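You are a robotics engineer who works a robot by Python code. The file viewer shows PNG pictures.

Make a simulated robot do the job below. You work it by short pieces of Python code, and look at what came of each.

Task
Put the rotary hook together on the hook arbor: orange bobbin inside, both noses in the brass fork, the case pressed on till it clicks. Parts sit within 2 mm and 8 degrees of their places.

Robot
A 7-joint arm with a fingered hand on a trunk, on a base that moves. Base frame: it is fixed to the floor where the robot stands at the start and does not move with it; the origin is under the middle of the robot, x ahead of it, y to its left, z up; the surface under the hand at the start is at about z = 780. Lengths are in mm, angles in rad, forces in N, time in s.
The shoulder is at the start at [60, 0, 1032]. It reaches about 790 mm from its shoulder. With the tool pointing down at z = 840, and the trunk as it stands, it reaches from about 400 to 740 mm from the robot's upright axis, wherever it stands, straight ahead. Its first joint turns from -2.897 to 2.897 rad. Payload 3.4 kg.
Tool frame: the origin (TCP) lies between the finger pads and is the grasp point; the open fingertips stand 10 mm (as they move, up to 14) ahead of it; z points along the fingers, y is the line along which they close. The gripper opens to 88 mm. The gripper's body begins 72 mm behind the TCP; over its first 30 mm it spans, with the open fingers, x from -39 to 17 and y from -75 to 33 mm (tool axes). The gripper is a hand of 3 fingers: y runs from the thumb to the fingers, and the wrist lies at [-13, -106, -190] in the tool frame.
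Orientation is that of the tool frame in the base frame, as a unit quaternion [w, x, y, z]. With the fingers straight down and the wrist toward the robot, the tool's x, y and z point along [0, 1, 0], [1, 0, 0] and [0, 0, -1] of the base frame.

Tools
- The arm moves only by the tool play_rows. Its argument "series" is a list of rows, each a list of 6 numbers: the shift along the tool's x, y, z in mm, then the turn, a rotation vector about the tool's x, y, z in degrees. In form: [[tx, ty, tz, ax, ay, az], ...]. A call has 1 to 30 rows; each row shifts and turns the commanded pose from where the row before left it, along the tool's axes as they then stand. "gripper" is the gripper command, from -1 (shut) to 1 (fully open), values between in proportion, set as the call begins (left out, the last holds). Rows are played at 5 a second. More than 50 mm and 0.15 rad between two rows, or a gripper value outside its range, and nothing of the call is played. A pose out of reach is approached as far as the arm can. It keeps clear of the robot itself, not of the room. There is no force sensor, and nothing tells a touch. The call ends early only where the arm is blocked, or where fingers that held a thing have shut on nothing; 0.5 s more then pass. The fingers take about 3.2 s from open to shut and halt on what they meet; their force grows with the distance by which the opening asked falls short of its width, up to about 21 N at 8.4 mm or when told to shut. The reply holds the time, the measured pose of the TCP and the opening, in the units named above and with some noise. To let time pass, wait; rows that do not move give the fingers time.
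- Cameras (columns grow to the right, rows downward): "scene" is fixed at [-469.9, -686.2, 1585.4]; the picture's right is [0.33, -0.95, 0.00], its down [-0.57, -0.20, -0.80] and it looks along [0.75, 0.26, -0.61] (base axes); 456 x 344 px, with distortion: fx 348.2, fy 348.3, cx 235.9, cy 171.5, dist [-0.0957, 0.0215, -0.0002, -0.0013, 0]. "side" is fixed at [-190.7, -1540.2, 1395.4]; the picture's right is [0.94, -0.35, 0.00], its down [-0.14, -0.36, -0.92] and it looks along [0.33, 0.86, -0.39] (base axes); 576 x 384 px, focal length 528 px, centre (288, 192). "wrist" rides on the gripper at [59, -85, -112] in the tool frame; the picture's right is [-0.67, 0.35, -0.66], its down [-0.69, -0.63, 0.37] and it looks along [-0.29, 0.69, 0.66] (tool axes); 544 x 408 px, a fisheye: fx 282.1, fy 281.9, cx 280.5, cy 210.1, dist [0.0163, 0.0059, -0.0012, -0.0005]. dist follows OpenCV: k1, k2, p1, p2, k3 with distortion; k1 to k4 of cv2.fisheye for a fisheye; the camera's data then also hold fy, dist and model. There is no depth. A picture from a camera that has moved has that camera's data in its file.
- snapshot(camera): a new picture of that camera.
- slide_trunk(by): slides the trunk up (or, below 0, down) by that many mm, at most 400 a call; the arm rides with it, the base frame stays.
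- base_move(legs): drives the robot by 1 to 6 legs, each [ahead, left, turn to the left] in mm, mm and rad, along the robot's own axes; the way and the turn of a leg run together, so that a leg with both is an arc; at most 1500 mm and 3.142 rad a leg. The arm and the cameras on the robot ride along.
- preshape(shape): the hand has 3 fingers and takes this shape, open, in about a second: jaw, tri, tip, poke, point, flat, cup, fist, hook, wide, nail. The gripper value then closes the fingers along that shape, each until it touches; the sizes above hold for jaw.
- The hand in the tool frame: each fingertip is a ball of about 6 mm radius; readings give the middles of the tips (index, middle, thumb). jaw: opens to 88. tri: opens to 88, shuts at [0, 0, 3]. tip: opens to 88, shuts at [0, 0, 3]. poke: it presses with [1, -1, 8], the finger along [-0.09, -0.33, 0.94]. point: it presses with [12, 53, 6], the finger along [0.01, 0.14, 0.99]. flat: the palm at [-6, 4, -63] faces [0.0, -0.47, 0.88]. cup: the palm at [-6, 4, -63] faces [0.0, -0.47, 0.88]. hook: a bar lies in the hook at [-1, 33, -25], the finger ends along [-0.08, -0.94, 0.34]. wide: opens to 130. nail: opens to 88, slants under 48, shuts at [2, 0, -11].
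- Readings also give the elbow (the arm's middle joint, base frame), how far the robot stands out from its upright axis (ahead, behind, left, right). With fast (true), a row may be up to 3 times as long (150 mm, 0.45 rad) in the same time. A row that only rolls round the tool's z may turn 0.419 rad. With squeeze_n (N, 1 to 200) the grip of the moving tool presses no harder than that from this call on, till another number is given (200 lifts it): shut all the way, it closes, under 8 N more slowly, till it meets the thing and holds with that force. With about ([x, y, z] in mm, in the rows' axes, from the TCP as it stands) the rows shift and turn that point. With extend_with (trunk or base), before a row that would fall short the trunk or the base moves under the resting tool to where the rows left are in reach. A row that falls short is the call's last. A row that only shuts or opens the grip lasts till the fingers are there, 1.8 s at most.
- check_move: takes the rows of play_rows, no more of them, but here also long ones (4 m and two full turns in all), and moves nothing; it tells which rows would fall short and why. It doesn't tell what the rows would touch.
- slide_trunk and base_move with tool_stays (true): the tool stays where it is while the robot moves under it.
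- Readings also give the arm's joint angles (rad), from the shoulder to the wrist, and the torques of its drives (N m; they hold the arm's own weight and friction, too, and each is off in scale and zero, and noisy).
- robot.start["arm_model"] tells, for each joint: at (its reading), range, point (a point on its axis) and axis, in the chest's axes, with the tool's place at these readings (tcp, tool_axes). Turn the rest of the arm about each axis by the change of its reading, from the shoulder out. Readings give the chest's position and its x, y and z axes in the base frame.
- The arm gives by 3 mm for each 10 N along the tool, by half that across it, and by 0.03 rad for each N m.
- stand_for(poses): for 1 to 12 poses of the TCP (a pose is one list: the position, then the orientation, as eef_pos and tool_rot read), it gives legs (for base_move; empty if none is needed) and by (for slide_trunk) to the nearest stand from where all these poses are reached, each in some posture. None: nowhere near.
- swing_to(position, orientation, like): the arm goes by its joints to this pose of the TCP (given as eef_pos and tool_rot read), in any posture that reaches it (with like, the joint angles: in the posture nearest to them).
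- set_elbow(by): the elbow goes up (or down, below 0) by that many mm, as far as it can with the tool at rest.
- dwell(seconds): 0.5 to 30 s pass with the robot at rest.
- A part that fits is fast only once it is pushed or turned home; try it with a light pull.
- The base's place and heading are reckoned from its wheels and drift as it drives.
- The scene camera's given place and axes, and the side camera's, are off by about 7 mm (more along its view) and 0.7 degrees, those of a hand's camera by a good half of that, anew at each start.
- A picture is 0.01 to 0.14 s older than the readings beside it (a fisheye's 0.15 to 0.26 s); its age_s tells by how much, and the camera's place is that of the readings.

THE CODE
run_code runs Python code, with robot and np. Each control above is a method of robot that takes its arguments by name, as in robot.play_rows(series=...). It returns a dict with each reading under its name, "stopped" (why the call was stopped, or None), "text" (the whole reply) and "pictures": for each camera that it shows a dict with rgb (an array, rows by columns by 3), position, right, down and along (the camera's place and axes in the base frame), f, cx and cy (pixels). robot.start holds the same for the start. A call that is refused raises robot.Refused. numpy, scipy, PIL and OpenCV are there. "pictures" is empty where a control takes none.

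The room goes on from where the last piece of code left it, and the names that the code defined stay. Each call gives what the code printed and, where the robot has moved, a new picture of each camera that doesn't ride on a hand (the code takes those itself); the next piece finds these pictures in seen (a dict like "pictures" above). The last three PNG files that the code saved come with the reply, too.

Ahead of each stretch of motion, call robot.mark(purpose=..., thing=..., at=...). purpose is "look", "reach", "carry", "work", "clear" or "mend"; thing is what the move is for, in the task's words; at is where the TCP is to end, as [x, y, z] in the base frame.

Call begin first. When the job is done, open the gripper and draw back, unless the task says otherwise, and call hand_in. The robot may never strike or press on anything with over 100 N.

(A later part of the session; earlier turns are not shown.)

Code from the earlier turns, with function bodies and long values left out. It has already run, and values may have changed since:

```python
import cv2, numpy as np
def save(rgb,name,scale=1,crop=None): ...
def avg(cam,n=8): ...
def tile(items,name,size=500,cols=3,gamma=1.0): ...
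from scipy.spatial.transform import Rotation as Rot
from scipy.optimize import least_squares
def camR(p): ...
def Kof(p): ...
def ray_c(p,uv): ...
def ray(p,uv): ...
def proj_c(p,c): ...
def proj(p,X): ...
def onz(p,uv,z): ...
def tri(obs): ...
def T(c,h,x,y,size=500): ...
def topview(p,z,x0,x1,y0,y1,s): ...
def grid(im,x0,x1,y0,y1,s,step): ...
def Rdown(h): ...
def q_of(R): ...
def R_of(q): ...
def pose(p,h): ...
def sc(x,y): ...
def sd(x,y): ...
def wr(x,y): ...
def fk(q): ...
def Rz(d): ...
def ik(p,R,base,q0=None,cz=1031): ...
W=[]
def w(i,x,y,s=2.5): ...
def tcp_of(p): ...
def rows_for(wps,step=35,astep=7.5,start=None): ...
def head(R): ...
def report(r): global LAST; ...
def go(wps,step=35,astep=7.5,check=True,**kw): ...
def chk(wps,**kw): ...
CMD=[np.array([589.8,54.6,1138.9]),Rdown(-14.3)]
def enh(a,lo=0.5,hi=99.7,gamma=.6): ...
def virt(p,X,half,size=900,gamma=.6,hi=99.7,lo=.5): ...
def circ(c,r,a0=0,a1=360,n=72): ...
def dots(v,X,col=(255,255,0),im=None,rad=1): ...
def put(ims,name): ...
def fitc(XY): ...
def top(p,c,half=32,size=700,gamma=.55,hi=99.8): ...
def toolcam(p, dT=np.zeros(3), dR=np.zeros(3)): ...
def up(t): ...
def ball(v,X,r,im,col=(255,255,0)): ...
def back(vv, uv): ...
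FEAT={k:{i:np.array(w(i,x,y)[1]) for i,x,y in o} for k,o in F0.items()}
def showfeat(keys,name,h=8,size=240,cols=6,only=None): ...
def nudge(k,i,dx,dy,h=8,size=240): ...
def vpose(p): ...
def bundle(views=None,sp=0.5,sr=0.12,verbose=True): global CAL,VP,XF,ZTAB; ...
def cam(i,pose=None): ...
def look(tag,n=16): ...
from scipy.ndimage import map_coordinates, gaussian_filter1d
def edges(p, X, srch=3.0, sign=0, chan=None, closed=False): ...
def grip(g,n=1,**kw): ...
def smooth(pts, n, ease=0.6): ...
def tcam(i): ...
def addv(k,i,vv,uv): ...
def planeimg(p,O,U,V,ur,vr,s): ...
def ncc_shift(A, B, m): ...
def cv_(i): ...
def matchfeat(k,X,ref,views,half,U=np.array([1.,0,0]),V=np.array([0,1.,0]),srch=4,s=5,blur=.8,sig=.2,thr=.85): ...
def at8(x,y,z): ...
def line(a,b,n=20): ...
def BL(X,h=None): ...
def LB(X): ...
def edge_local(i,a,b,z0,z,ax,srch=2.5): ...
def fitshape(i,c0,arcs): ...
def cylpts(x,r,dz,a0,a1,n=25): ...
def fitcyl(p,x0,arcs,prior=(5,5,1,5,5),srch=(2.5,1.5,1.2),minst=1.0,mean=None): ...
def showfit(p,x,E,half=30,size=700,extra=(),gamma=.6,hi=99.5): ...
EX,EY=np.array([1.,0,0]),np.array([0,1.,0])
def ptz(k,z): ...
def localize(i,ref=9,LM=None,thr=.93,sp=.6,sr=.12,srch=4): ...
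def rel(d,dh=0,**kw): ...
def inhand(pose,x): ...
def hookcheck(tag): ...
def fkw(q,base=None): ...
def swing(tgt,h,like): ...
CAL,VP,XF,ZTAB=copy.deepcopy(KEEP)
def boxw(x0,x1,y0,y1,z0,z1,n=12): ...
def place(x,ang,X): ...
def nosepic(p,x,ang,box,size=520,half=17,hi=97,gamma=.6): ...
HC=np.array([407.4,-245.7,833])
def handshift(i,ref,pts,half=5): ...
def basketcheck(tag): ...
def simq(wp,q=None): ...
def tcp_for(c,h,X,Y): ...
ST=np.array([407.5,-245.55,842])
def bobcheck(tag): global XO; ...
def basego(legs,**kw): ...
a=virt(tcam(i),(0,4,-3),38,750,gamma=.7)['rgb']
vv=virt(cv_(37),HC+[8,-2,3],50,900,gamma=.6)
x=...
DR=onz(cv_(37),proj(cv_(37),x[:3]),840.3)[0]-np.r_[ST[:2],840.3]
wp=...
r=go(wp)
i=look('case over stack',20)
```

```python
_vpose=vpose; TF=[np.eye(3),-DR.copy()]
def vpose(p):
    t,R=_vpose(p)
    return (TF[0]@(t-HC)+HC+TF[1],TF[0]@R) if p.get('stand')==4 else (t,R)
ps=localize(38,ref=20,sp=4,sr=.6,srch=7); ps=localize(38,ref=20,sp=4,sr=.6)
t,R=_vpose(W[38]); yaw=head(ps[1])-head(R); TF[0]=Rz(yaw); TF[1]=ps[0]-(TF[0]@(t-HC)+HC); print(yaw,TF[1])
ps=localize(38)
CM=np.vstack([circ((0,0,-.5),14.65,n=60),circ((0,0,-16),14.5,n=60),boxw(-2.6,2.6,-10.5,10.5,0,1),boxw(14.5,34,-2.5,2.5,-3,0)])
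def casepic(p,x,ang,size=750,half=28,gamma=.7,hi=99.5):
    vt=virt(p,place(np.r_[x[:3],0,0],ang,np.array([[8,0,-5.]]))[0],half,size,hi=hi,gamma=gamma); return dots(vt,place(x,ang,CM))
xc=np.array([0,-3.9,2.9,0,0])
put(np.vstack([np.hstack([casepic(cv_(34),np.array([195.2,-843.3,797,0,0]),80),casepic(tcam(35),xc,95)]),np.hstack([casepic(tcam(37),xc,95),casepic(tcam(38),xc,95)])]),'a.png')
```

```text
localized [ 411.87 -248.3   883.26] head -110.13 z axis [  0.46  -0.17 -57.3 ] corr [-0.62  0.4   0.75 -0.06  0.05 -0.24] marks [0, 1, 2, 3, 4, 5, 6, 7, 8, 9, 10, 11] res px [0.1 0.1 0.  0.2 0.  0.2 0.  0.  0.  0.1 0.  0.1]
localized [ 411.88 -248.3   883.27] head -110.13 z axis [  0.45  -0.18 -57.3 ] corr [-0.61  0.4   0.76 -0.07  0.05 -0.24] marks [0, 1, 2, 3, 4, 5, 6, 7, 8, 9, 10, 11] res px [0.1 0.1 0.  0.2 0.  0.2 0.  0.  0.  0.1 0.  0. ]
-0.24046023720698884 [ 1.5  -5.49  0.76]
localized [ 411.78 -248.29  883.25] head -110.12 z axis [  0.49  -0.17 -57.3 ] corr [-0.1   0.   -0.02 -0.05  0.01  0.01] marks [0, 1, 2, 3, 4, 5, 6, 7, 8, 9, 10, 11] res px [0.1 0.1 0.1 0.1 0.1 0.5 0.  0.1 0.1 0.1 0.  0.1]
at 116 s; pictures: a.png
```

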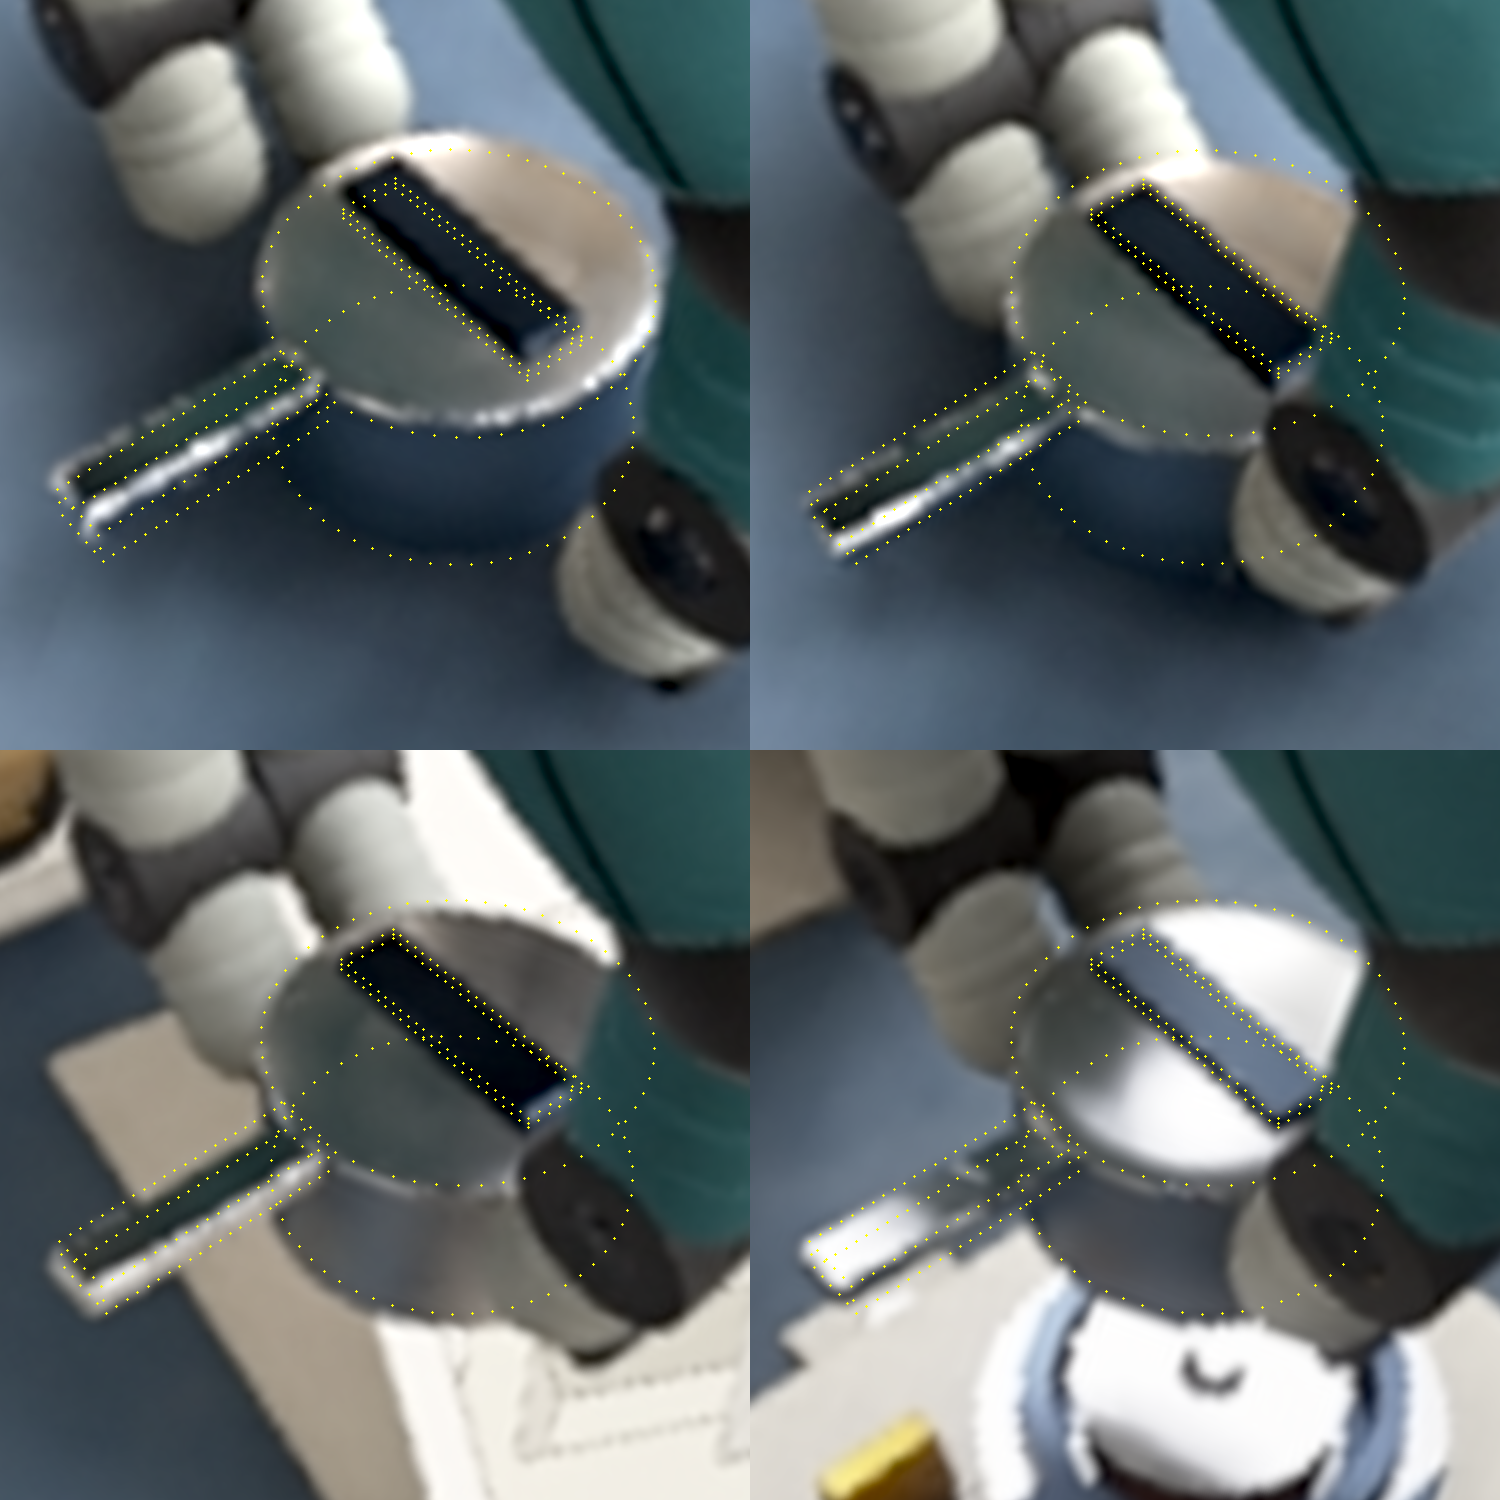

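```python
x,E=fitcyl(cv_(38),np.r_[HC[:2],838,0,0],[(17.9,0,-105,-40),(17.9,0,5,60)],prior=(2,2,.1,.2,.2),srch=(1.3,1.2),minst=.6)
vv=virt(cv_(38),np.r_[HC[:2],838],26,750,gamma=.7); im=dots(vv,circ(np.r_[ST[:2],838],17.9)); dots(vv,circ(np.r_[ST[:2],840.3],12.5),(255,0,0),im); dots(vv,circ(ST,2.4,n=20),(255,0,0),im); put(im,'b.png')
XCB=np.array([-0.7,-3.75,-12.5]); XC=np.array([0,-3.9,2.9,0,0])
off=inhand(VP[38],XCB)-ST; print('bottom off',off)
def casecheck(tag):
    i=look(tag,16); ps=localize(i); handshift(i,38,[(7,-3.3,3.4),(-6,-4.4,3.4)],4); off=inhand(ps,XCB)-ST; print('bottom off',off,'bottom z',off[2]+842)
    vv=virt(cv_(i),HC+[8,-2,12],42,750,gamma=.6); put([vv['rgb'],casepic(tcam(i),XC,95)],'a.png'); return off
d=np.array([-off[0],-off[1],0])
r=go([(CMD[0]+d+[0,0,-17],CMD[1],6),(CMD[0]+d+[0,0,-26.5],CMD[1],3.2)])
off=casecheck('case over bobbin')
```

```text
fit [ 406.56 -245.79  837.99    0.09   -0.05] sd [0.1  0.08 0.1  0.22 0.21] res [(0.02, 0.56), (0.05, 0.15)]
bottom off [ 1.11 -0.83 28.72]
t 118.0 stopped None eef [409.1, -241.5, 856.4] cmd [ 408.77 -239.26  855.5 ] err [ 0.33 -2.24  0.9 ] rot err [-0.08 -0.45  0.08] open 24.0
  tips [[5.7, 15.3, 2.3], [-8.8, 16.5, 3.0], [-0.3, -19.0, 2.0]] q [1.342, 0.408, 0.74, 2.161, -1.367, 0.806, 2.065] 
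  tau [-0.59, -7.12, 1.23, -4.13, -0.38, 0.19, 0.1] chest [167.9, 139.7, 1032.4] base [167.2, 138.7, -0.245]
view 39 case over bobbin [ 491.6 -181.   970.9]
pose [ 410.26 -247.02  858.15] -cmd [ 1.49 -7.76  2.65] [-0.15 -0.48 -0.07]
localized [ 410.76 -246.84  857.65] head -110.11 z axis [  0.45  -0.12 -57.3 ] corr [ 0.5   0.18 -0.5   0.03  0.03 -0.04] marks [0, 1, 2, 3, 4, 5, 6, 7, 8, 9, 10, 11] res px [0.1 0.1 0.1 0.1 0.1 0.4 0.1 0.  0.1 0.  0.1 0.1]
shift in hand [(array([ 0.01, -0.02]), 1.0), (array([ 0.04, -0.01]), 1.0)]
bottom off [0.07 0.63 3.12] bottom z 845.1222945175139
at 118 s; pictures: scene, side, b.png, a.png
```

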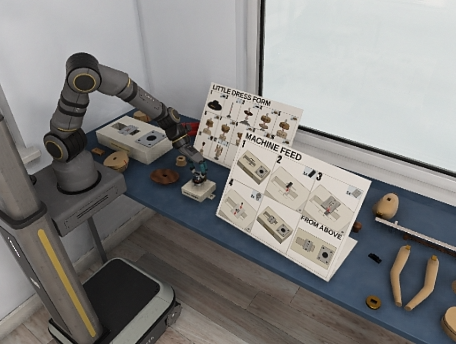

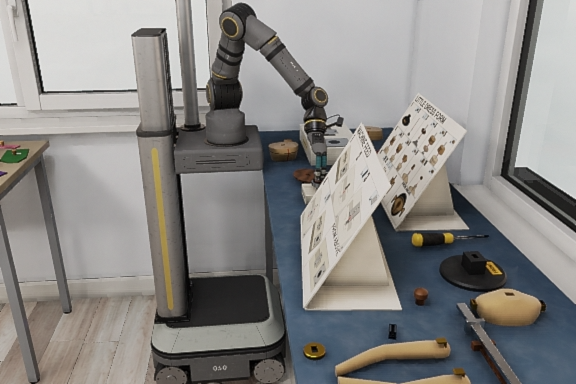

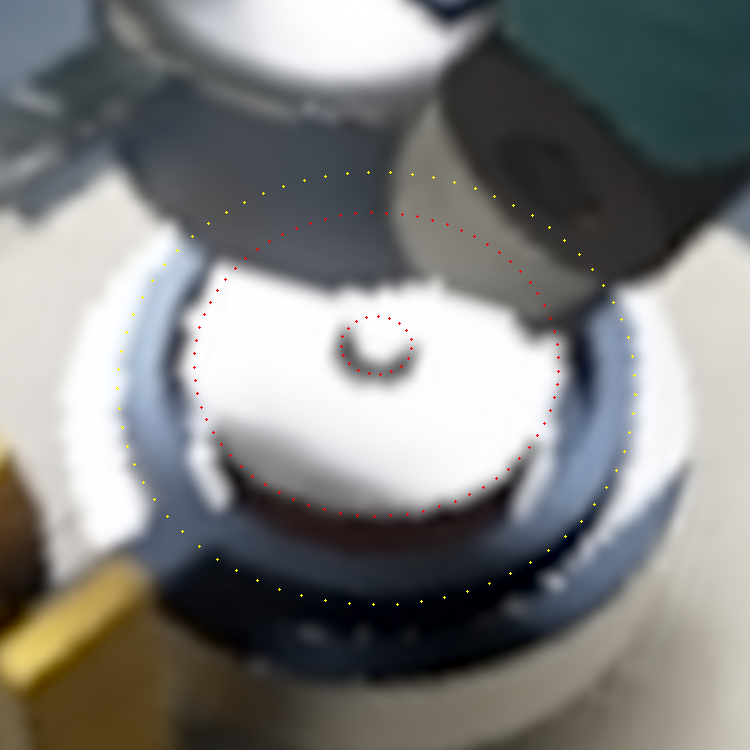

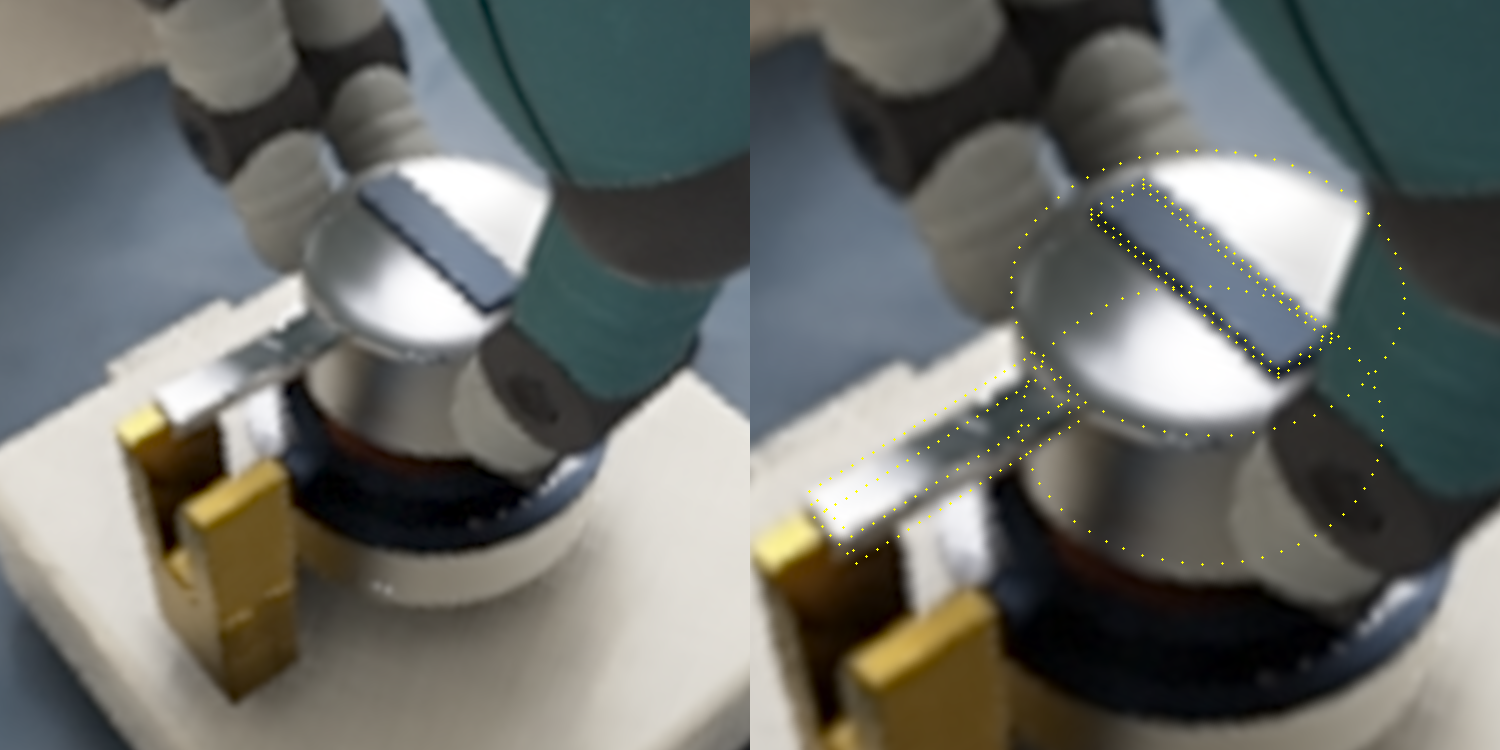

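```python
d=np.array([-off[0],-off[1],0])
r=rel(d+[0,0,-3.8],step=2)
off=casecheck('case at bobbin')
if np.hypot(*off[:2])<1.0:
    d=np.array([-off[0],-off[1],0])*.8
    r=go([(CMD[0]+d+[0,0,-.8],CMD[1]),(CMD[0]+d+[0,0,-5.2],CMD[1])],step=1.5)
    off=casecheck('case entering')
```

```text
t 118.8 stopped None eef [409.7, -241.9, 853.4] cmd [ 408.69 -239.89  851.7 ] err [ 1.01 -2.01  1.7 ] rot err [-0.1  -0.56  0.08] open 21.7
  tips [[5.7, 15.3, 2.3], [-8.8, 16.5, 3.0], [-1.3, -19.9, 3.3]] q [1.333, 0.424, 0.731, 2.157, -1.386, 0.808, 2.08] 
  tau [-0.9, -7.22, 1.17, -4.36, -0.39, 0.22, 0.1] chest [167.9, 139.7, 1032.4] base [167.2, 138.7, -0.245]
view 40 case at bobbin [ 493.1 -182.4  966. ]
pose [ 411.3  -247.91  854.2 ] -cmd [ 2.6  -8.02  2.5 ] [-0.16 -0.54 -0.07]
localized [ 411.27 -247.78  854.04] head -110.12 z axis [  0.45  -0.19 -57.3 ] corr [-0.02  0.14 -0.16 -0.02  0.08 -0.05] marks [0, 1, 2, 3, 4, 5, 6, 7, 8, 9, 10, 11] res px [0.1 0.1 0.1 0.1 0.1 0.2 0.1 0.  0.2 0.  0.1 0. ]
shift in hand [(array([-0.47, -0.39]), 0.99), (array([ 0.15, -0.51]), 0.96)]
bottom off [ 0.59 -0.32 -0.49] bottom z 841.5121560584167
t 119.9 stopped None eef [410.6, -241.6, 850.0] cmd [ 408.22 -239.64  846.5 ] err [ 2.38 -1.96  3.5 ] rot err [-0.31 -0.41  0.19] open 21.4
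  tips [[5.7, 15.3, 2.3], [-8.8, 16.5, 3.0], [-1.3, -19.9, 3.3]] q [1.323, 0.435, 0.723, 2.157, -1.401, 0.81, 2.096] 
  tau [-1.19, -4.0, 0.77, -1.62, 0.42, -0.25, 0.05] chest [167.6, 140.2, 1032.6] base [167.2, 138.7, -0.245]
view 41 case entering [ 492.8 -180.8  963.5]
pose [ 411.55 -247.08  851.35] -cmd [ 3.33 -7.44  4.85] [-0.32 -0.44 -0.01]
localized [ 411.34 -247.81  851.04] head -110.12 z axis [  0.42  -0.31 -57.3 ] corr [-0.22 -0.73 -0.31  0.01  0.02 -0.1 ] marks [0, 1, 2, 3, 4, 5, 6, 7, 9, 10, 11] res px [0.1 0.1 0.1 0.1 0.  0.2 0.1 0.  0.  0.  0. ]
shift in hand [(array([ 0.39, -0.98]), 0.98), (array([ 1.59, -0.63]), 0.87)]
bottom off [ 0.65 -0.39 -3.49] bottom z 838.5065595373783
at 120 s; pictures: scene, side, a.png
```

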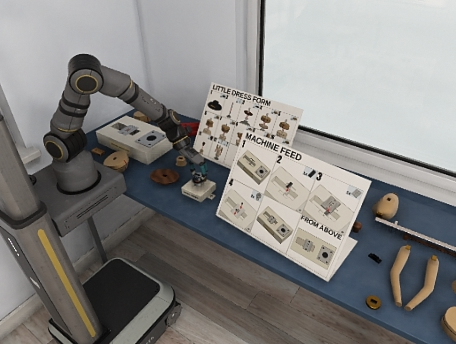

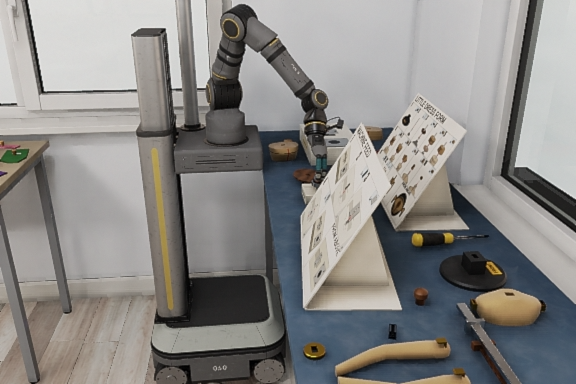

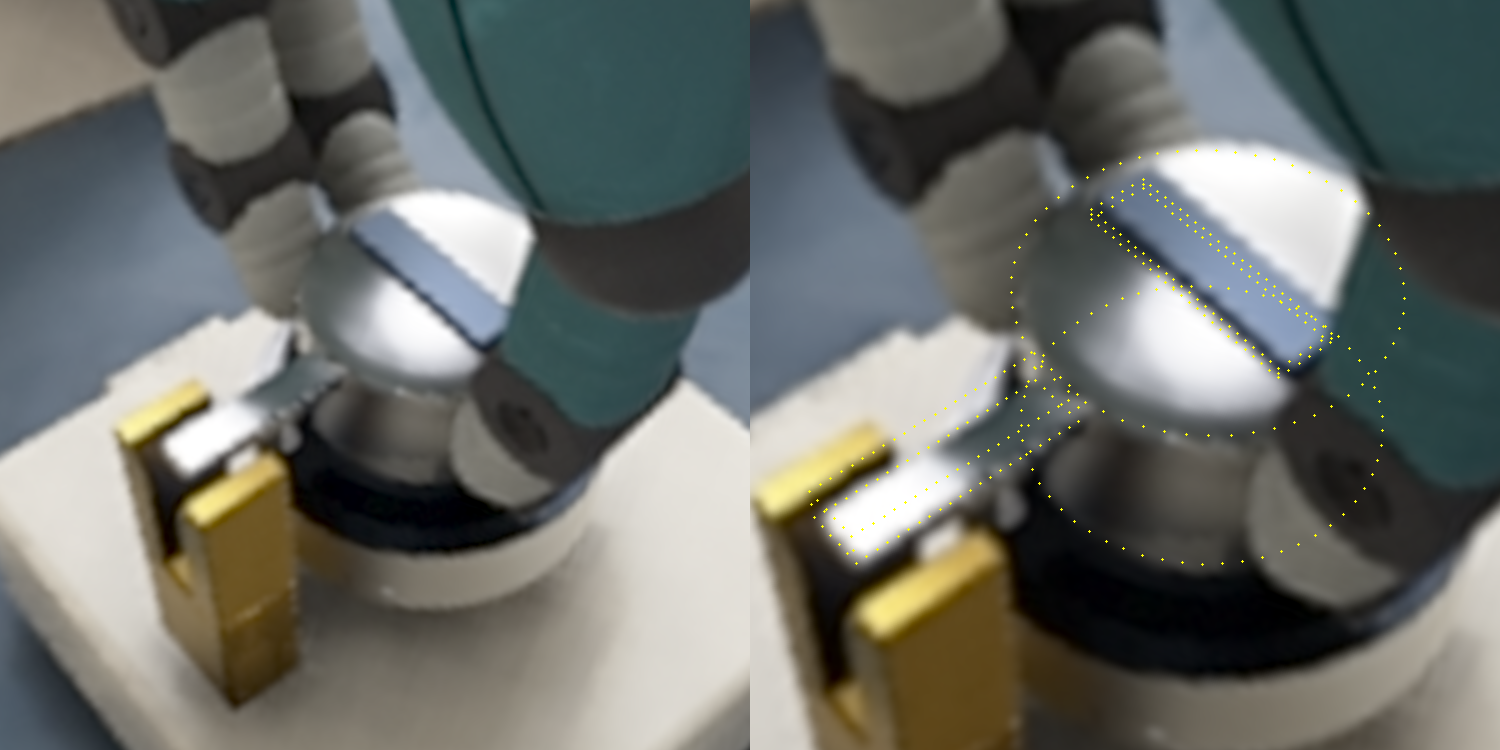

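```python
C0={'big':[(32,277,528),(33,157,332)],'dot':[(32,432,428),(33,597,18)],'h1':[(32,277,573),(33,151,448)],'h2':[(32,208,406),(33,62,79)],'cb':[(32,506,453),(33,605,328)]}
XX={k:tri([(cv_(j),w(j,x,y)[1]) for j,x,y in o]) for k,o in C0.items()}; print(XX)
Pp=np.array([XX[k][0] for k in ['big','dot','h1','h2']]); O2=Pp[0]; n2=np.linalg.svd(Pp-Pp.mean(0))[2][2]; n2*=np.sign(n2[2]); U2=np.cross([0,0,1],n2); U2/=np.linalg.norm(U2); V2=np.cross(U2,n2); print(n2,U2,V2)
A=[enh(planeimg(cv_(j),O2,U2,V2,(-90,60),(-90,50),2.5)[0],gamma=1) for j in (32,33,34,35)]
def hp(a,s1=3,s2=18): g=np.log(a.mean(2).clip(1)); return cv2.GaussianBlur(g,(0,0),s1)-cv2.GaussianBlur(g,(0,0),s2)
B=[np.repeat((128+1500*hp(planeimg(cv_(j),np.array([215,-830,781.]),-EY,-EX,(-75,75),(-100,100),2.5)[0],2,12)).clip(0,255).astype(np.uint8)[...,None],3,2) for j in (32,33,34,35)]
put(np.vstack([np.hstack(A),np.hstack(B)]),'a.png'); save(W[35]['rgb'],'b.png',2)
```

```text
{'big': (array([ 199.92, -716.87,  833.34]), [array([-0.3,  0.2]), array([ 0.6, -0.4])]), 'dot': (array([ 229.59, -750.49,  908.12]), [array([0.8, 0.2]), array([-2. , -0.8])]), 'h1': (array([ 187.78, -725.31,  818.99]), [array([-0.3,  0.4]), array([ 0.8, -0.9])]), 'h2': (array([ 224.7 , -666.54,  847.2 ]), [array([-0.3,  0.2]), array([ 0.8, -0.4])]), 'cb': (array([ 340.09, -813.05,  775.77]), [array([0.3, 0.2]), array([-0.4, -0.3])])}
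[-0.83  0.29  0.47] [-0.33 -0.94  0.  ] [-0.44  0.16 -0.88]
at 120 s; pictures: a.png, b.png
```

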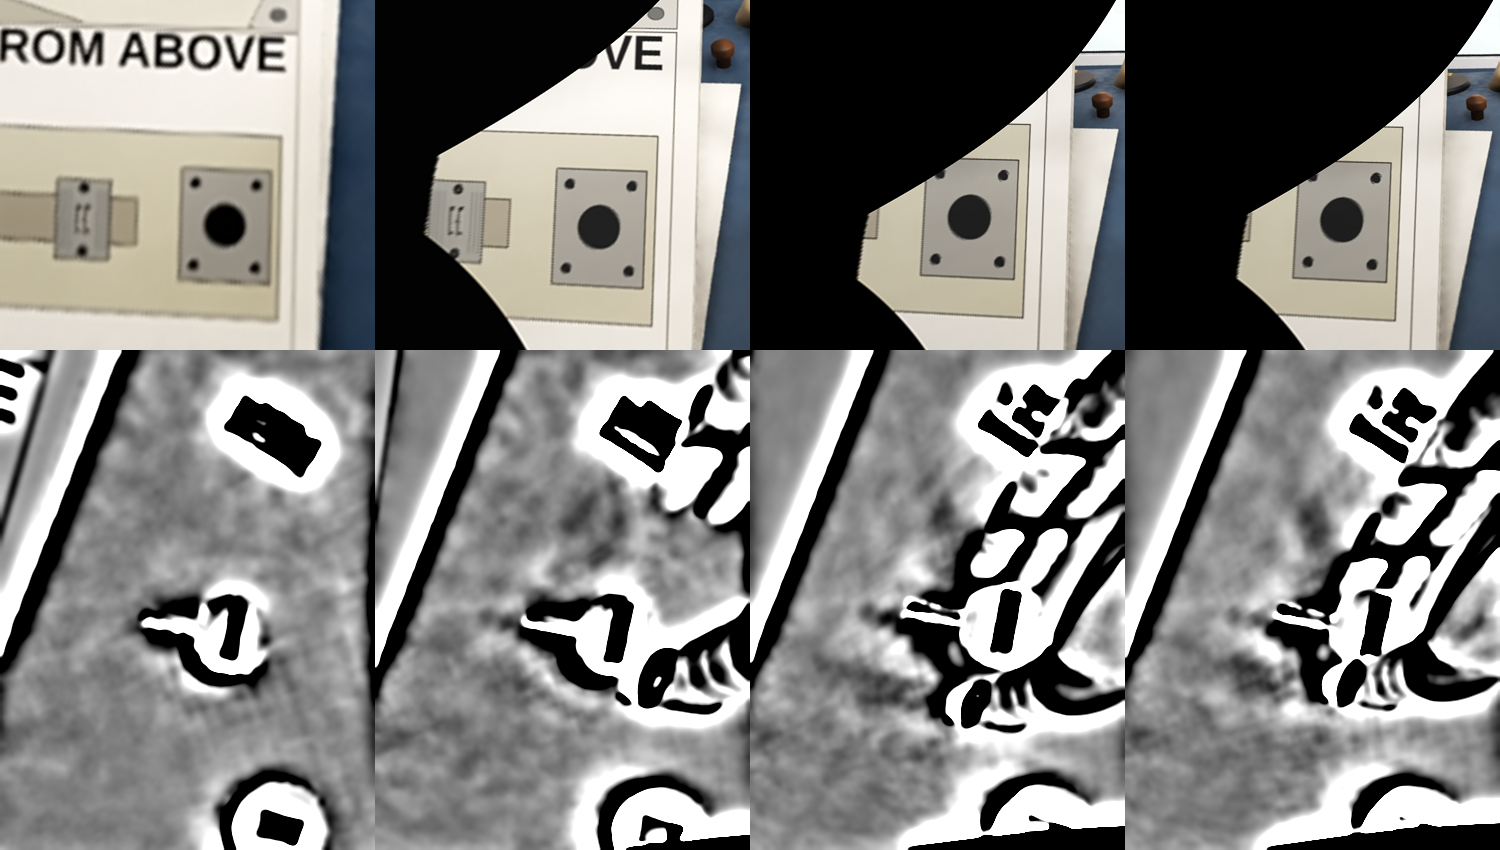

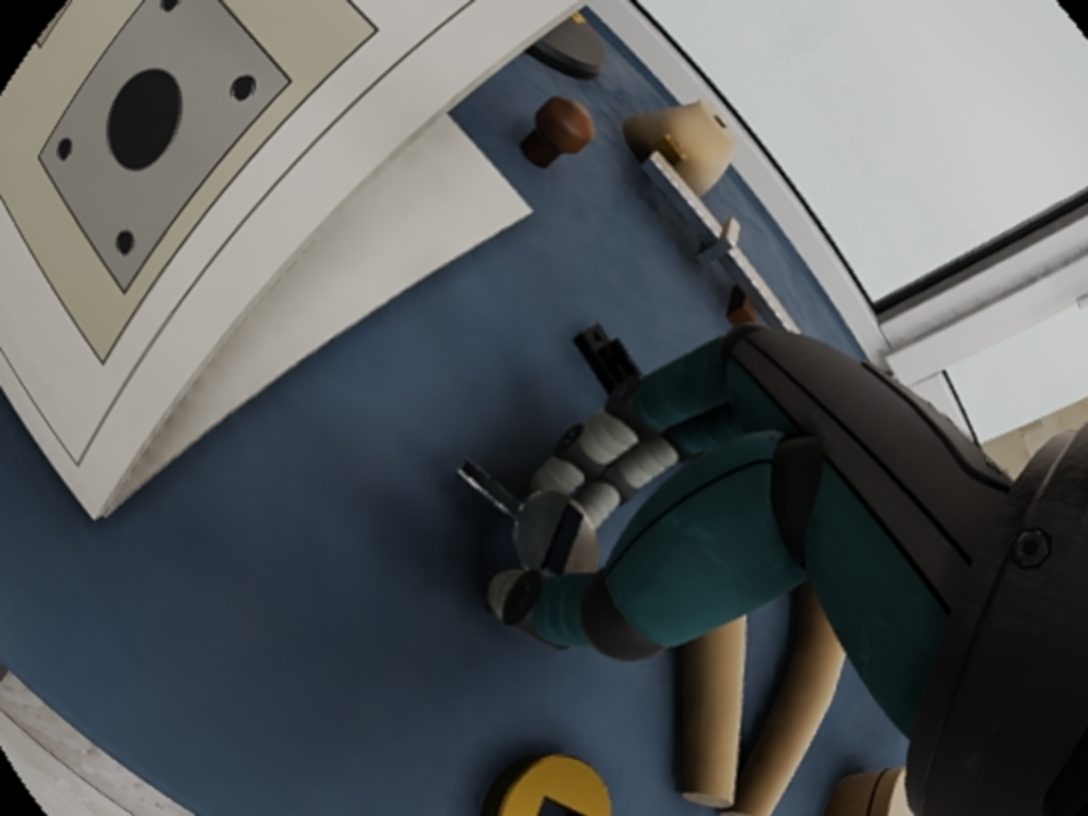

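```python
FEAT_OLD=FEAT; FEAT={}
def blob(j,uv,rad):
    g=W[j]['f32'].mean(2); uv=np.array(uv,float)
    for it in range(4):
        t=np.arange(-rad,rad+.01,.25); A,B=np.meshgrid(t,t); a=map_coordinates(g,[uv[1]+B,uv[0]+A],order=1); m=A**2+B**2<=rad**2
        lo,hi=np.percentile(a[m],[5,85]); wgt=np.clip((lo*.35+hi*.65-a)/(.3*(hi-lo)),0,1)*m; uv=uv+[(A*wgt).sum()/wgt.sum(),(B*wgt).sum()/wgt.sum()]
    return uv
def cardpt(j,x,y): return proj(cv_(j),O2+U2*((x%375)/2.5-90)+V2*(y/2.5-90))[0]
for k,rads,o in [('c_h1',(3.5,8,8,8),[(255,267),(629,271),(1000,262),(1372,264)]),('c_h2',(3.5,7,7,7),[(193,265),(566,267),(935,259),(1308,261)]),('c_h3',(3.5,8,10,10),[(256,185),(632,186),(1003,175),(1376,178)]),('c_h4',(3.5,8),[(195,182),(569,184)]),('c_dot',(5.5,11),[(278,15),(656,13)])]:
    FEAT[k]={j:blob(j,cardpt(j,*xy),rd) for j,rd,xy in zip((32,33,34,35),rads,o)}
FEAT['gold']={32:blob(32,w(32,487,837)[1],10)}
FEAT['torso']={32:blob(32,w(32,703,313)[1],5),33:blob(33,w(33,851,191)[1],5),35:blob(35,w(35,721,121,2)[1],4.5)}
FEAT['torso'][34]=blob(34,FEAT['torso'][35],4.5)
del FEAT['gold'], FEAT['c_dot']
def at33(x,y,z): return onz(cv_(33),w(33,x,y)[1],z)[0]
for k,x,y,z,h in [('cb',605,328,783,14),('cfront',137,694,782,6),('foot',668,462,789,8),('armend',785,990,795,11),('goldE',600,950,788,14)]:
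    matchfeat(k,at33(x,y,z),33,(32,34,35),h,blur=.7,srch=6,thr=.8)
matchfeat('latch',(194.9-.5,-844.5+.6,796),33,(32,34),9,blur=.7,srch=5,thr=.7)
matchfeat('latchF',(204-.5,-846.2+.6,796),33,(32,34),4,blur=.6,srch=5,thr=.7)
matchfeat('nose',(200.5,-811.5,795),33,(32,34),6,blur=1.2,srch=5,thr=.7)
def bundle2(vs,sp=.7,sr=.12):
    keys=[k for k in FEAT if len(FEAT[k])>=2]; X0=np.array([tri([(cam(j),uv) for j,uv in FEAT[k].items()])[0] for k in keys]); P0={j:vpose(W[j]) for j in vs}
    def f(x,det=False):
        e=x[:6*len(vs)].reshape(-1,6); X=X0+x[6*len(vs):].reshape(-1,3); ps={j:(P0[j][0]+e[n,:3],Rot.from_rotvec(e[n,3:],degrees=True).as_matrix()@P0[j][1]) for n,j in enumerate(vs)}; cs={j:cam(j,ps[j]) for j in vs}
        D={(k,j):proj(cs[j],Xk)[0]-uv for k,Xk in zip(keys,X) for j,uv in FEAT[k].items()}
        if det: return ps,dict(zip(keys,X)),D,e
        return np.concatenate([(e[:,:3]/sp).ravel(),(e[:,3:]/sr).ravel()]+[d/.2 for d in D.values()])
    s=least_squares(f,np.zeros(6*len(vs)+3*len(keys)),loss='soft_l1'); ps,X,D,e=f(s.x,True); print(e)
    for k in keys: print(k,X[k],{j:tuple(float(a) for a in d.round(1)) for (kk,j),d in D.items() if kk==k})
    return ps,X
PS,XK=bundle2((32,33,34,35))
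```

```text
cb [ 331.13 -811.23  783.  ] [(32, array([2.48, 0.19], dtype=float32), 0.86), (34, array([ 4.17, -1.08], dtype=float32), 1.0), (35, array([2.48, 0.36], dtype=float32), 1.0)]
cfront [ 153.21 -740.83  782.  ] [(32, array([1.28, 1.5 ], dtype=float32), 0.99), (34, array([1.16, 0.66], dtype=float32), 1.0), (35, array([0.83, 1.46], dtype=float32), 1.0)]
foot [ 286.29 -847.33  789.  ] [(32, array([ 3.54, -0.45], dtype=float32), 0.99), (34, array([ 2.31, -1.4 ], dtype=float32), 0.98), (35, array([0.88, 0.35], dtype=float32), 0.98)]
armend [ 133.2  -920.51  795.  ] [(32, array([-0.21, -0.57], dtype=float32), 0.82), (34, array([ 1.52, -4.29], dtype=float32), 0.95), (35, array([ 2.29, -1.59], dtype=float32), 0.91)]
goldE [ 135.99 -860.58  788.  ] [(32, array([1.11, 0.44], dtype=float32), 0.92), (34, array([ 0.66, -2.29], dtype=float32), 0.97), (35, array([ 0.82, -0.21], dtype=float32), 0.93)]
latch [ 194.4 -843.9  796. ] [(32, array([2.77, 0.57], dtype=float32), 0.94), (34, array([ 0.41, -1.65], dtype=float32), 0.89)]
latchF [ 203.5 -845.6  796. ] [(32, array([1.23, 0.93], dtype=float32), 0.94), (34, array([ 1.47, -2.19], dtype=float32), 0.97)]
nose [ 200.5 -811.5  795. ] [(32, array([1.55, 0.89], dtype=float32), 0.89), (34, array([ 1.57, -2.23], dtype=float32), 0.88)]
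[[-0.31 -1.22 -0.11 -0.05 -0.01  0.03]
 [ 0.29  0.52  2.03 -0.01  0.07 -0.02]
 [ 0.09  0.72 -1.08 -0.02 -0.02 -0.01]
 [-0.08 -0.35  0.04  0.02 -0.   -0.02]]
c_h1 [ 184.21 -726.7   828.49] {32: (-0.0, -0.0), 33: (-0.0, 0.0), 34: (-0.0, 0.0), 35: (0.1, -0.1)}
c_h2 [ 193.15 -704.38  828.28] {32: (0.0, 0.0), 33: (0.0, -0.0), 34: (-0.1, -0.0), 35: (0.1, 0.0)}
c_h3 [ 198.89 -732.26  854.86] {32: (-0.0, 0.1), 33: (-0.1, -0.1), 34: (0.1, 0.0), 35: (-0.0, 0.0)}
c_h4 [ 207.72 -709.97  854.82] {32: (-0.0, 0.0), 33: (0.0, -0.0)}
torso [ 513.17 -896.04  827.82] {32: (0.1, 0.2), 33: (0.0, 0.0), 35: (-0.2, -0.4), 34: (0.0, 0.1)}
cb [ 333.27 -811.22  783.26] {33: (-0.1, 0.0), 32: (-0.5, -0.4), 34: (0.1, 0.1), 35: (0.1, -0.0)}
cfront [ 153.03 -740.61  787.71] {33: (-0.1, -0.2), 32: (0.2, -0.1), 34: (0.0, 0.6), 35: (-0.0, -0.1)}
foot [ 292.29 -850.21  785.12] {33: (0.1, 0.0), 32: (-0.1, -0.2), 34: (0.0, 0.2), 35: (-0.0, -0.1)}
armend [ 134.69 -921.78  795.45] {33: (0.2, -1.6), 32: (0.0, -1.5), 34: (-0.0, 0.1), 35: (-0.1, 1.0)}
goldE [ 136.71 -861.75  787.34] {33: (-0.0, -0.7), 32: (-0.1, 0.2), 34: (-0.0, 0.0), 35: (0.1, 0.1)}
latch [ 196.86 -846.54  792.5 ] {33: (-0.1, 0.2), 32: (0.1, 1.1), 34: (-0.0, -1.0)}
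latchF [ 204.6  -846.34  795.83] {33: (-0.1, 0.3), 32: (0.2, 0.0), 34: (0.0, -0.2)}
nose [ 201.   -811.61  796.37] {33: (0.5, 0.4), 32: (-0.0, 0.1), 34: (-0.2, -0.8)}
at 120 s; pictures: none, as the robot has not moved
```

```python
for k in ['latch','nose','armend','cfront','goldE','latchF']: FEAT.pop(k)
PS,XK=bundle2((32,33,34,35)); VP.update(PS)
ims=[]
for j in (32,33,34):
    a=planeimg(cv_(j),np.array([195.3,-843,797.]),-EY,-EX,(-20,20),(-20,20),12.5)[0]; a=enh(a,gamma=.8)
    cv2.circle(a,(250,250),int(14.65*12.5),(255,255,0),1)
    Q=(np.array([[-2.6,-10.5,0],[2.6,-10.5,0],[2.6,10.5,0],[-2.6,10.5,0]])@Rz(80).T)
    cv2.polylines(a,[np.int32(np.c_[250-Q[:,1]*12.5,250-Q[:,0]*12.5])],True,(255,255,0),1); ims.append(a)
    p=cv_(j); res=[]
    for z in (796,797,798):
        c0=np.array([195.3,-843,797,0,0]); vals=[]
        for A_,B_,ax in (((2.9,-8,0),(2.9,8,0),0),((-2.9,-8,0),(-2.9,8,0),0),((-1.5,-10.8,0),(1.5,-10.8,0),1),((-1.5,10.8,0),(1.5,10.8,0),1)):
            e,st=edges(p,place(c0,80,line(A_,B_,15)),2.2 if j>32 else 1.4); vals.append(np.median(((onz(p,e,z)-c0[:3])@Rz(80))[:,ax]))
        print(j,z,np.array(vals),'centre',np.array([(vals[0]+vals[1])/2,(vals[2]+vals[3])/2]))
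put(ims,'a.png'); print({j:PS[j][0] for j in PS})
```

```text
[[-0.21 -0.85 -0.1   0.02 -0.   -0.05]
 [ 0.29  0.6   2.06  0.02  0.08 -0.05]
 [-0.1   0.61 -1.02 -0.04 -0.03  0.02]
 [ 0.04 -0.44  0.01 -0.05 -0.02  0.06]]
c_h1 [ 184.96 -726.22  827.06] {32: (-0.0, -0.0), 33: (0.0, 0.0), 34: (-0.0, -0.0), 35: (-0.0, -0.0)}
c_h2 [ 193.85 -703.7   827.09] {32: (-0.1, 0.0), 33: (-0.0, 0.0), 34: (0.0, -0.0), 35: (0.0, -0.0)}
c_h3 [ 199.51 -731.99  854.19] {32: (0.2, 0.1), 33: (-0.0, -0.1), 34: (-0.0, 0.0), 35: (-0.0, 0.0)}
c_h4 [ 208.38 -709.5   854.17] {32: (0.0, -0.0), 33: (-0.0, 0.0)}
torso [ 512.66 -895.82  827.98] {32: (0.1, 0.2), 33: (0.0, -0.0), 35: (-0.1, -0.1), 34: (-0.0, 0.0)}
cb [ 333.45 -811.25  783.13] {33: (-0.1, 0.0), 32: (-0.3, -0.3), 34: (0.1, -0.0), 35: (0.1, 0.1)}
foot [ 291.85 -849.93  785.52] {33: (0.0, 0.1), 32: (-0.0, -0.0), 34: (-0.0, -0.1), 35: (-0.0, -0.0)}
32 796 [  2.48  -3.33 -12.39  10.8 ] centre [-0.42 -0.79]
32 797 [  2.77  -3.03 -11.92  11.2 ] centre [-0.13 -0.36]
32 798 [  3.06  -2.72 -11.45  11.6 ] centre [0.17 0.07]
33 796 [  2.23  -4.43 -13.02   9.94] centre [-1.1  -1.54]
33 797 [  2.69  -3.92 -12.42  10.39] centre [-0.61 -1.02]
33 798 [  3.16  -3.41 -11.82  10.83] centre [-0.12 -0.49]
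34 796 [  2.15  -4.86 -13.14   9.76] centre [-1.35 -1.69]
34 797 [  2.77  -4.17 -12.32  10.37] centre [-0.7  -0.97]
34 798 [  3.4   -3.49 -11.51  10.98] centre [-0.04 -0.26]
{32: array([ 139.5 , -809.08, 1000.33]), 33: array([ 196.35, -838.92,  832.43]), 34: array([ 195.38, -839.3 ,  794.4 ]), 35: array([ 196.53, -840.31,  793.89])}
at 120 s; pictures: a.png
```

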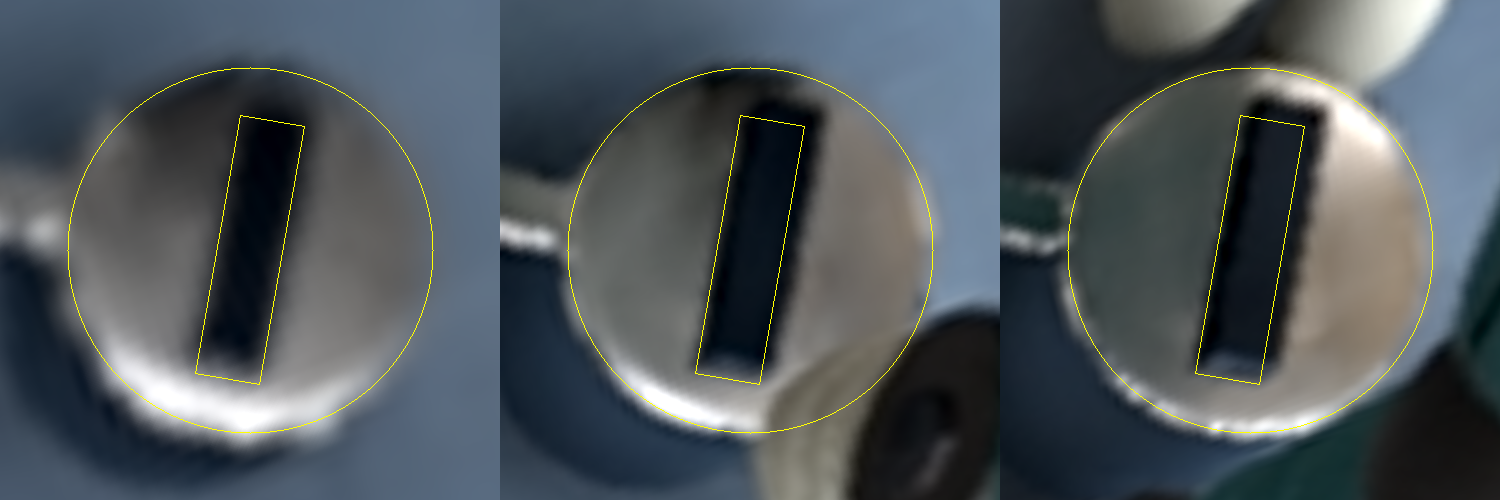

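```python
robot.mark(purpose='mend',thing='bobbin case',at=[408.7,-242.5,847])
XCB=np.array([-1.4,-3.3,-13.0])
r=go([(CMD[0]+[0,0,3],CMD[1]),(CMD[0]+[-.45,-.7,5.6],CMD[1]),(CMD[0]+[-.45,-.7,5.6],CMD[1])],step=3)
off=casecheck('case lifted clear')
```

```text
t 120.7 stopped None eef [409.1, -242.0, 851.1] cmd [ 407.77 -240.34  852.1 ] err [ 1.33 -1.66 -1.  ] rot err [-0.06 -0.34  0.19] open 23.5
  tips [[5.7, 15.3, 2.3], [-9.8, 15.8, 2.7], [-0.4, -18.9, 1.8]] q [1.328, 0.426, 0.724, 2.155, -1.388, 0.805, 2.082] 
  tau [-0.14, -8.05, 1.38, -4.04, -0.21, 0.14, 0.05] chest [167.9, 139.7, 1032.2] base [167.2, 138.7, -0.245]
view 42 case lifted clear [ 493.1 -182.4  965.6]
pose [ 410.9  -247.84  852.86] -cmd [ 3.13 -7.51  0.76] [-0.12 -0.4  -0.06]
localized [ 411.72 -248.2   851.72] head -110.13 z axis [  0.4   -0.19 -57.3 ] corr [ 0.82 -0.36 -1.14 -0.07 -0.   -0.07] marks [0, 1, 2, 3, 4, 5, 6, 7, 8, 9, 10, 11] res px [0.1 0.2 0.1 0.1 0.  0.4 0.1 0.  1.1 0.  0.  0. ]
shift in hand [(array([ 1.16, -0.41]), 0.98), (array([-0.02, -0.13]), 0.88)]
bottom off [ 1.7  -0.24 -3.31] bottom z 838.6914678974372
at 121 s; pictures: scene, side, a.png
```

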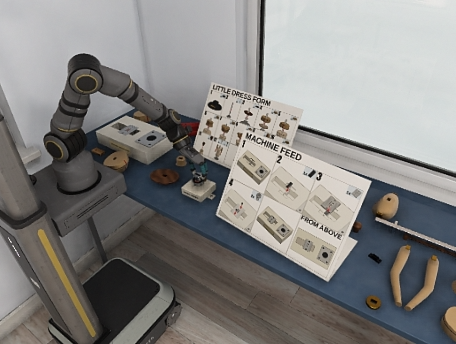

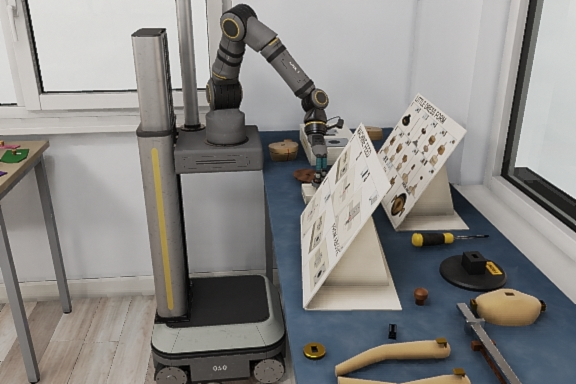

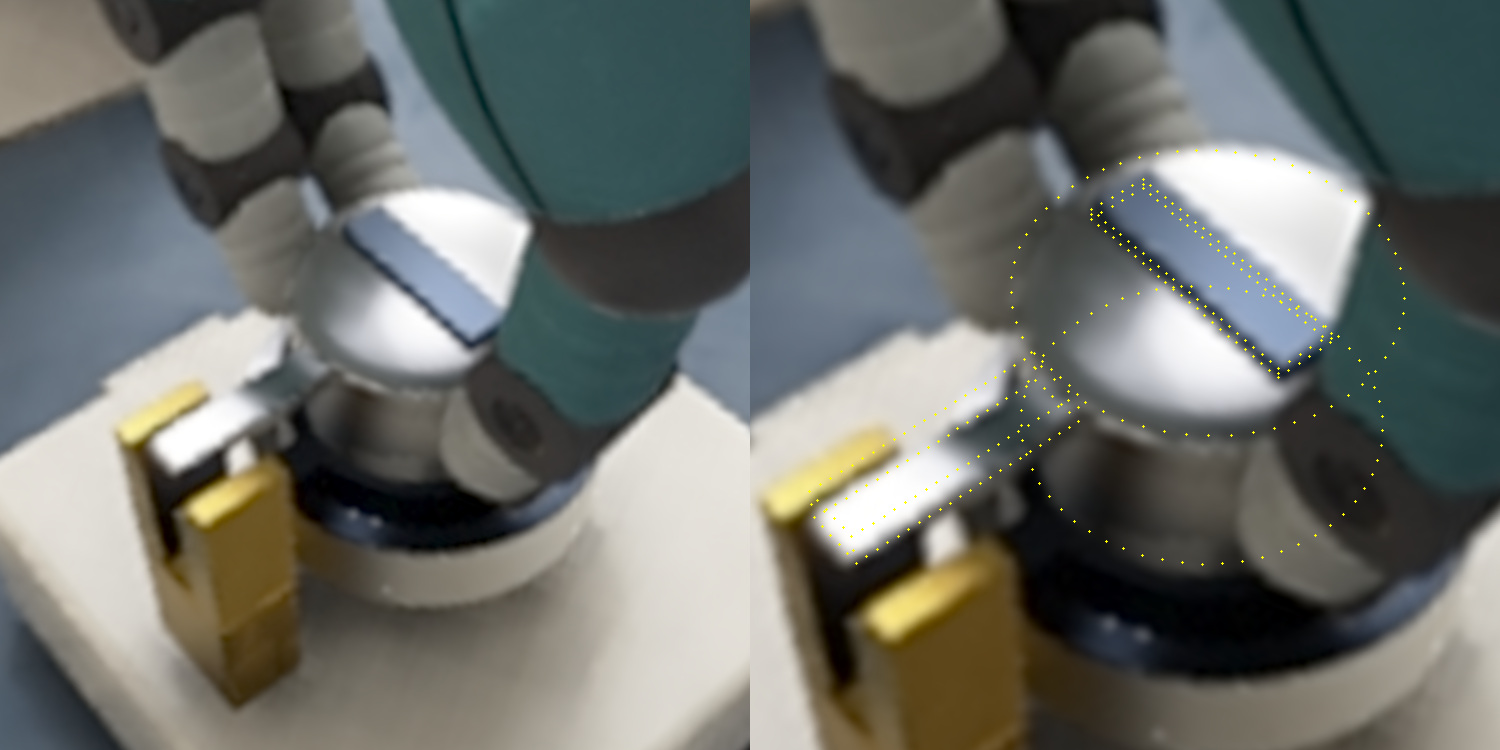

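```python
def dwell(s=.5): r=robot.dwell(seconds=s); report(r); return r
r=dwell()
off=casecheck('case settled')
def curves():
    return [('latchN',line((3.0,-10,0.1),(3.0,9,0.1),24),0),('latchF',line((-3.0,-9,1.2),(-3.0,7,1.2),22),0),('endN',line((-1,11,0.1),(2.5,11,0.1),6),0),
            ('far',circ((0,0,-.4),14.45,-165,-125,16),0),('noseF',line((26,-2.5,0),(33,-2.5,0),10),0),('noseN',line((25,2.5,0),(33,2.5,0),10),0),('noseE',line((34,-2,0),(34,2,0),6),0)]
ims=[]
for j in (39,40,41,43):
    a=enh(planeimg(tcam(j),np.array([-1,-3,4.]),-EY,-EX,(-40,20),(-20,20),12.5)[0],gamma=.9); 
    cv2.circle(a,(500,250),int(14.5*12.5),(255,255,0),1)
    for B_ in ([[-3,-11,0],[3,-11,0],[3,11,0],[-3,11,0]],[[14,-2.5,0],[34,-2.5,0],[34,2.5,0],[14,2.5,0]]):
        Q=np.array(B_)@Rz(95).T; cv2.polylines(a,[np.int32(np.c_[500-Q[:,1]*12.5,250-Q[:,0]*12.5])],True,(255,0,0),1)
    ims.append(a)
put(np.vstack([np.hstack(ims[:2]),np.hstack(ims[2:])]),'b.png')
```

```text
t 121.2 stopped None eef [408.9, -242.2, 851.6] cmd [ 407.77 -240.34  852.1 ] err [ 1.13 -1.86 -0.5 ] rot err [-0.06 -0.34  0.19] open 23.5
  tips [[5.7, 15.3, 2.3], [-9.8, 15.8, 2.7], [-0.4, -18.9, 1.8]] q [1.33, 0.424, 0.724, 2.155, -1.388, 0.805, 2.08] 
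  tau [-0.58, -7.64, 1.33, -4.23, -0.32, 0.22, 0.07] chest [167.9, 139.7, 1032.4] base [167.2, 138.7, -0.245]
view 43 case settled [ 492.8 -182.6  966. ]
pose [ 410.66 -248.03  853.29] -cmd [ 2.89 -7.69  1.19] [-0.11 -0.41 -0.06]
localized [ 410.75 -248.63  852.83] head -110.11 z axis [  0.39  -0.17 -57.3 ] corr [ 0.09 -0.61 -0.47 -0.06  0.02 -0.05] marks [0, 1, 2, 3, 4, 5, 6, 7, 8, 9, 10, 11] res px [0.1 0.2 0.1 0.1 0.  0.3 0.  0.  0.8 0.  0.1 0. ]
shift in hand [(array([-0.21, -0.16]), 0.99), (array([0.13, 0.18]), 0.94)]
bottom off [ 0.72 -0.67 -2.2 ] bottom z 839.8032936153254
at 121 s; pictures: scene, side, a.png, b.png
```

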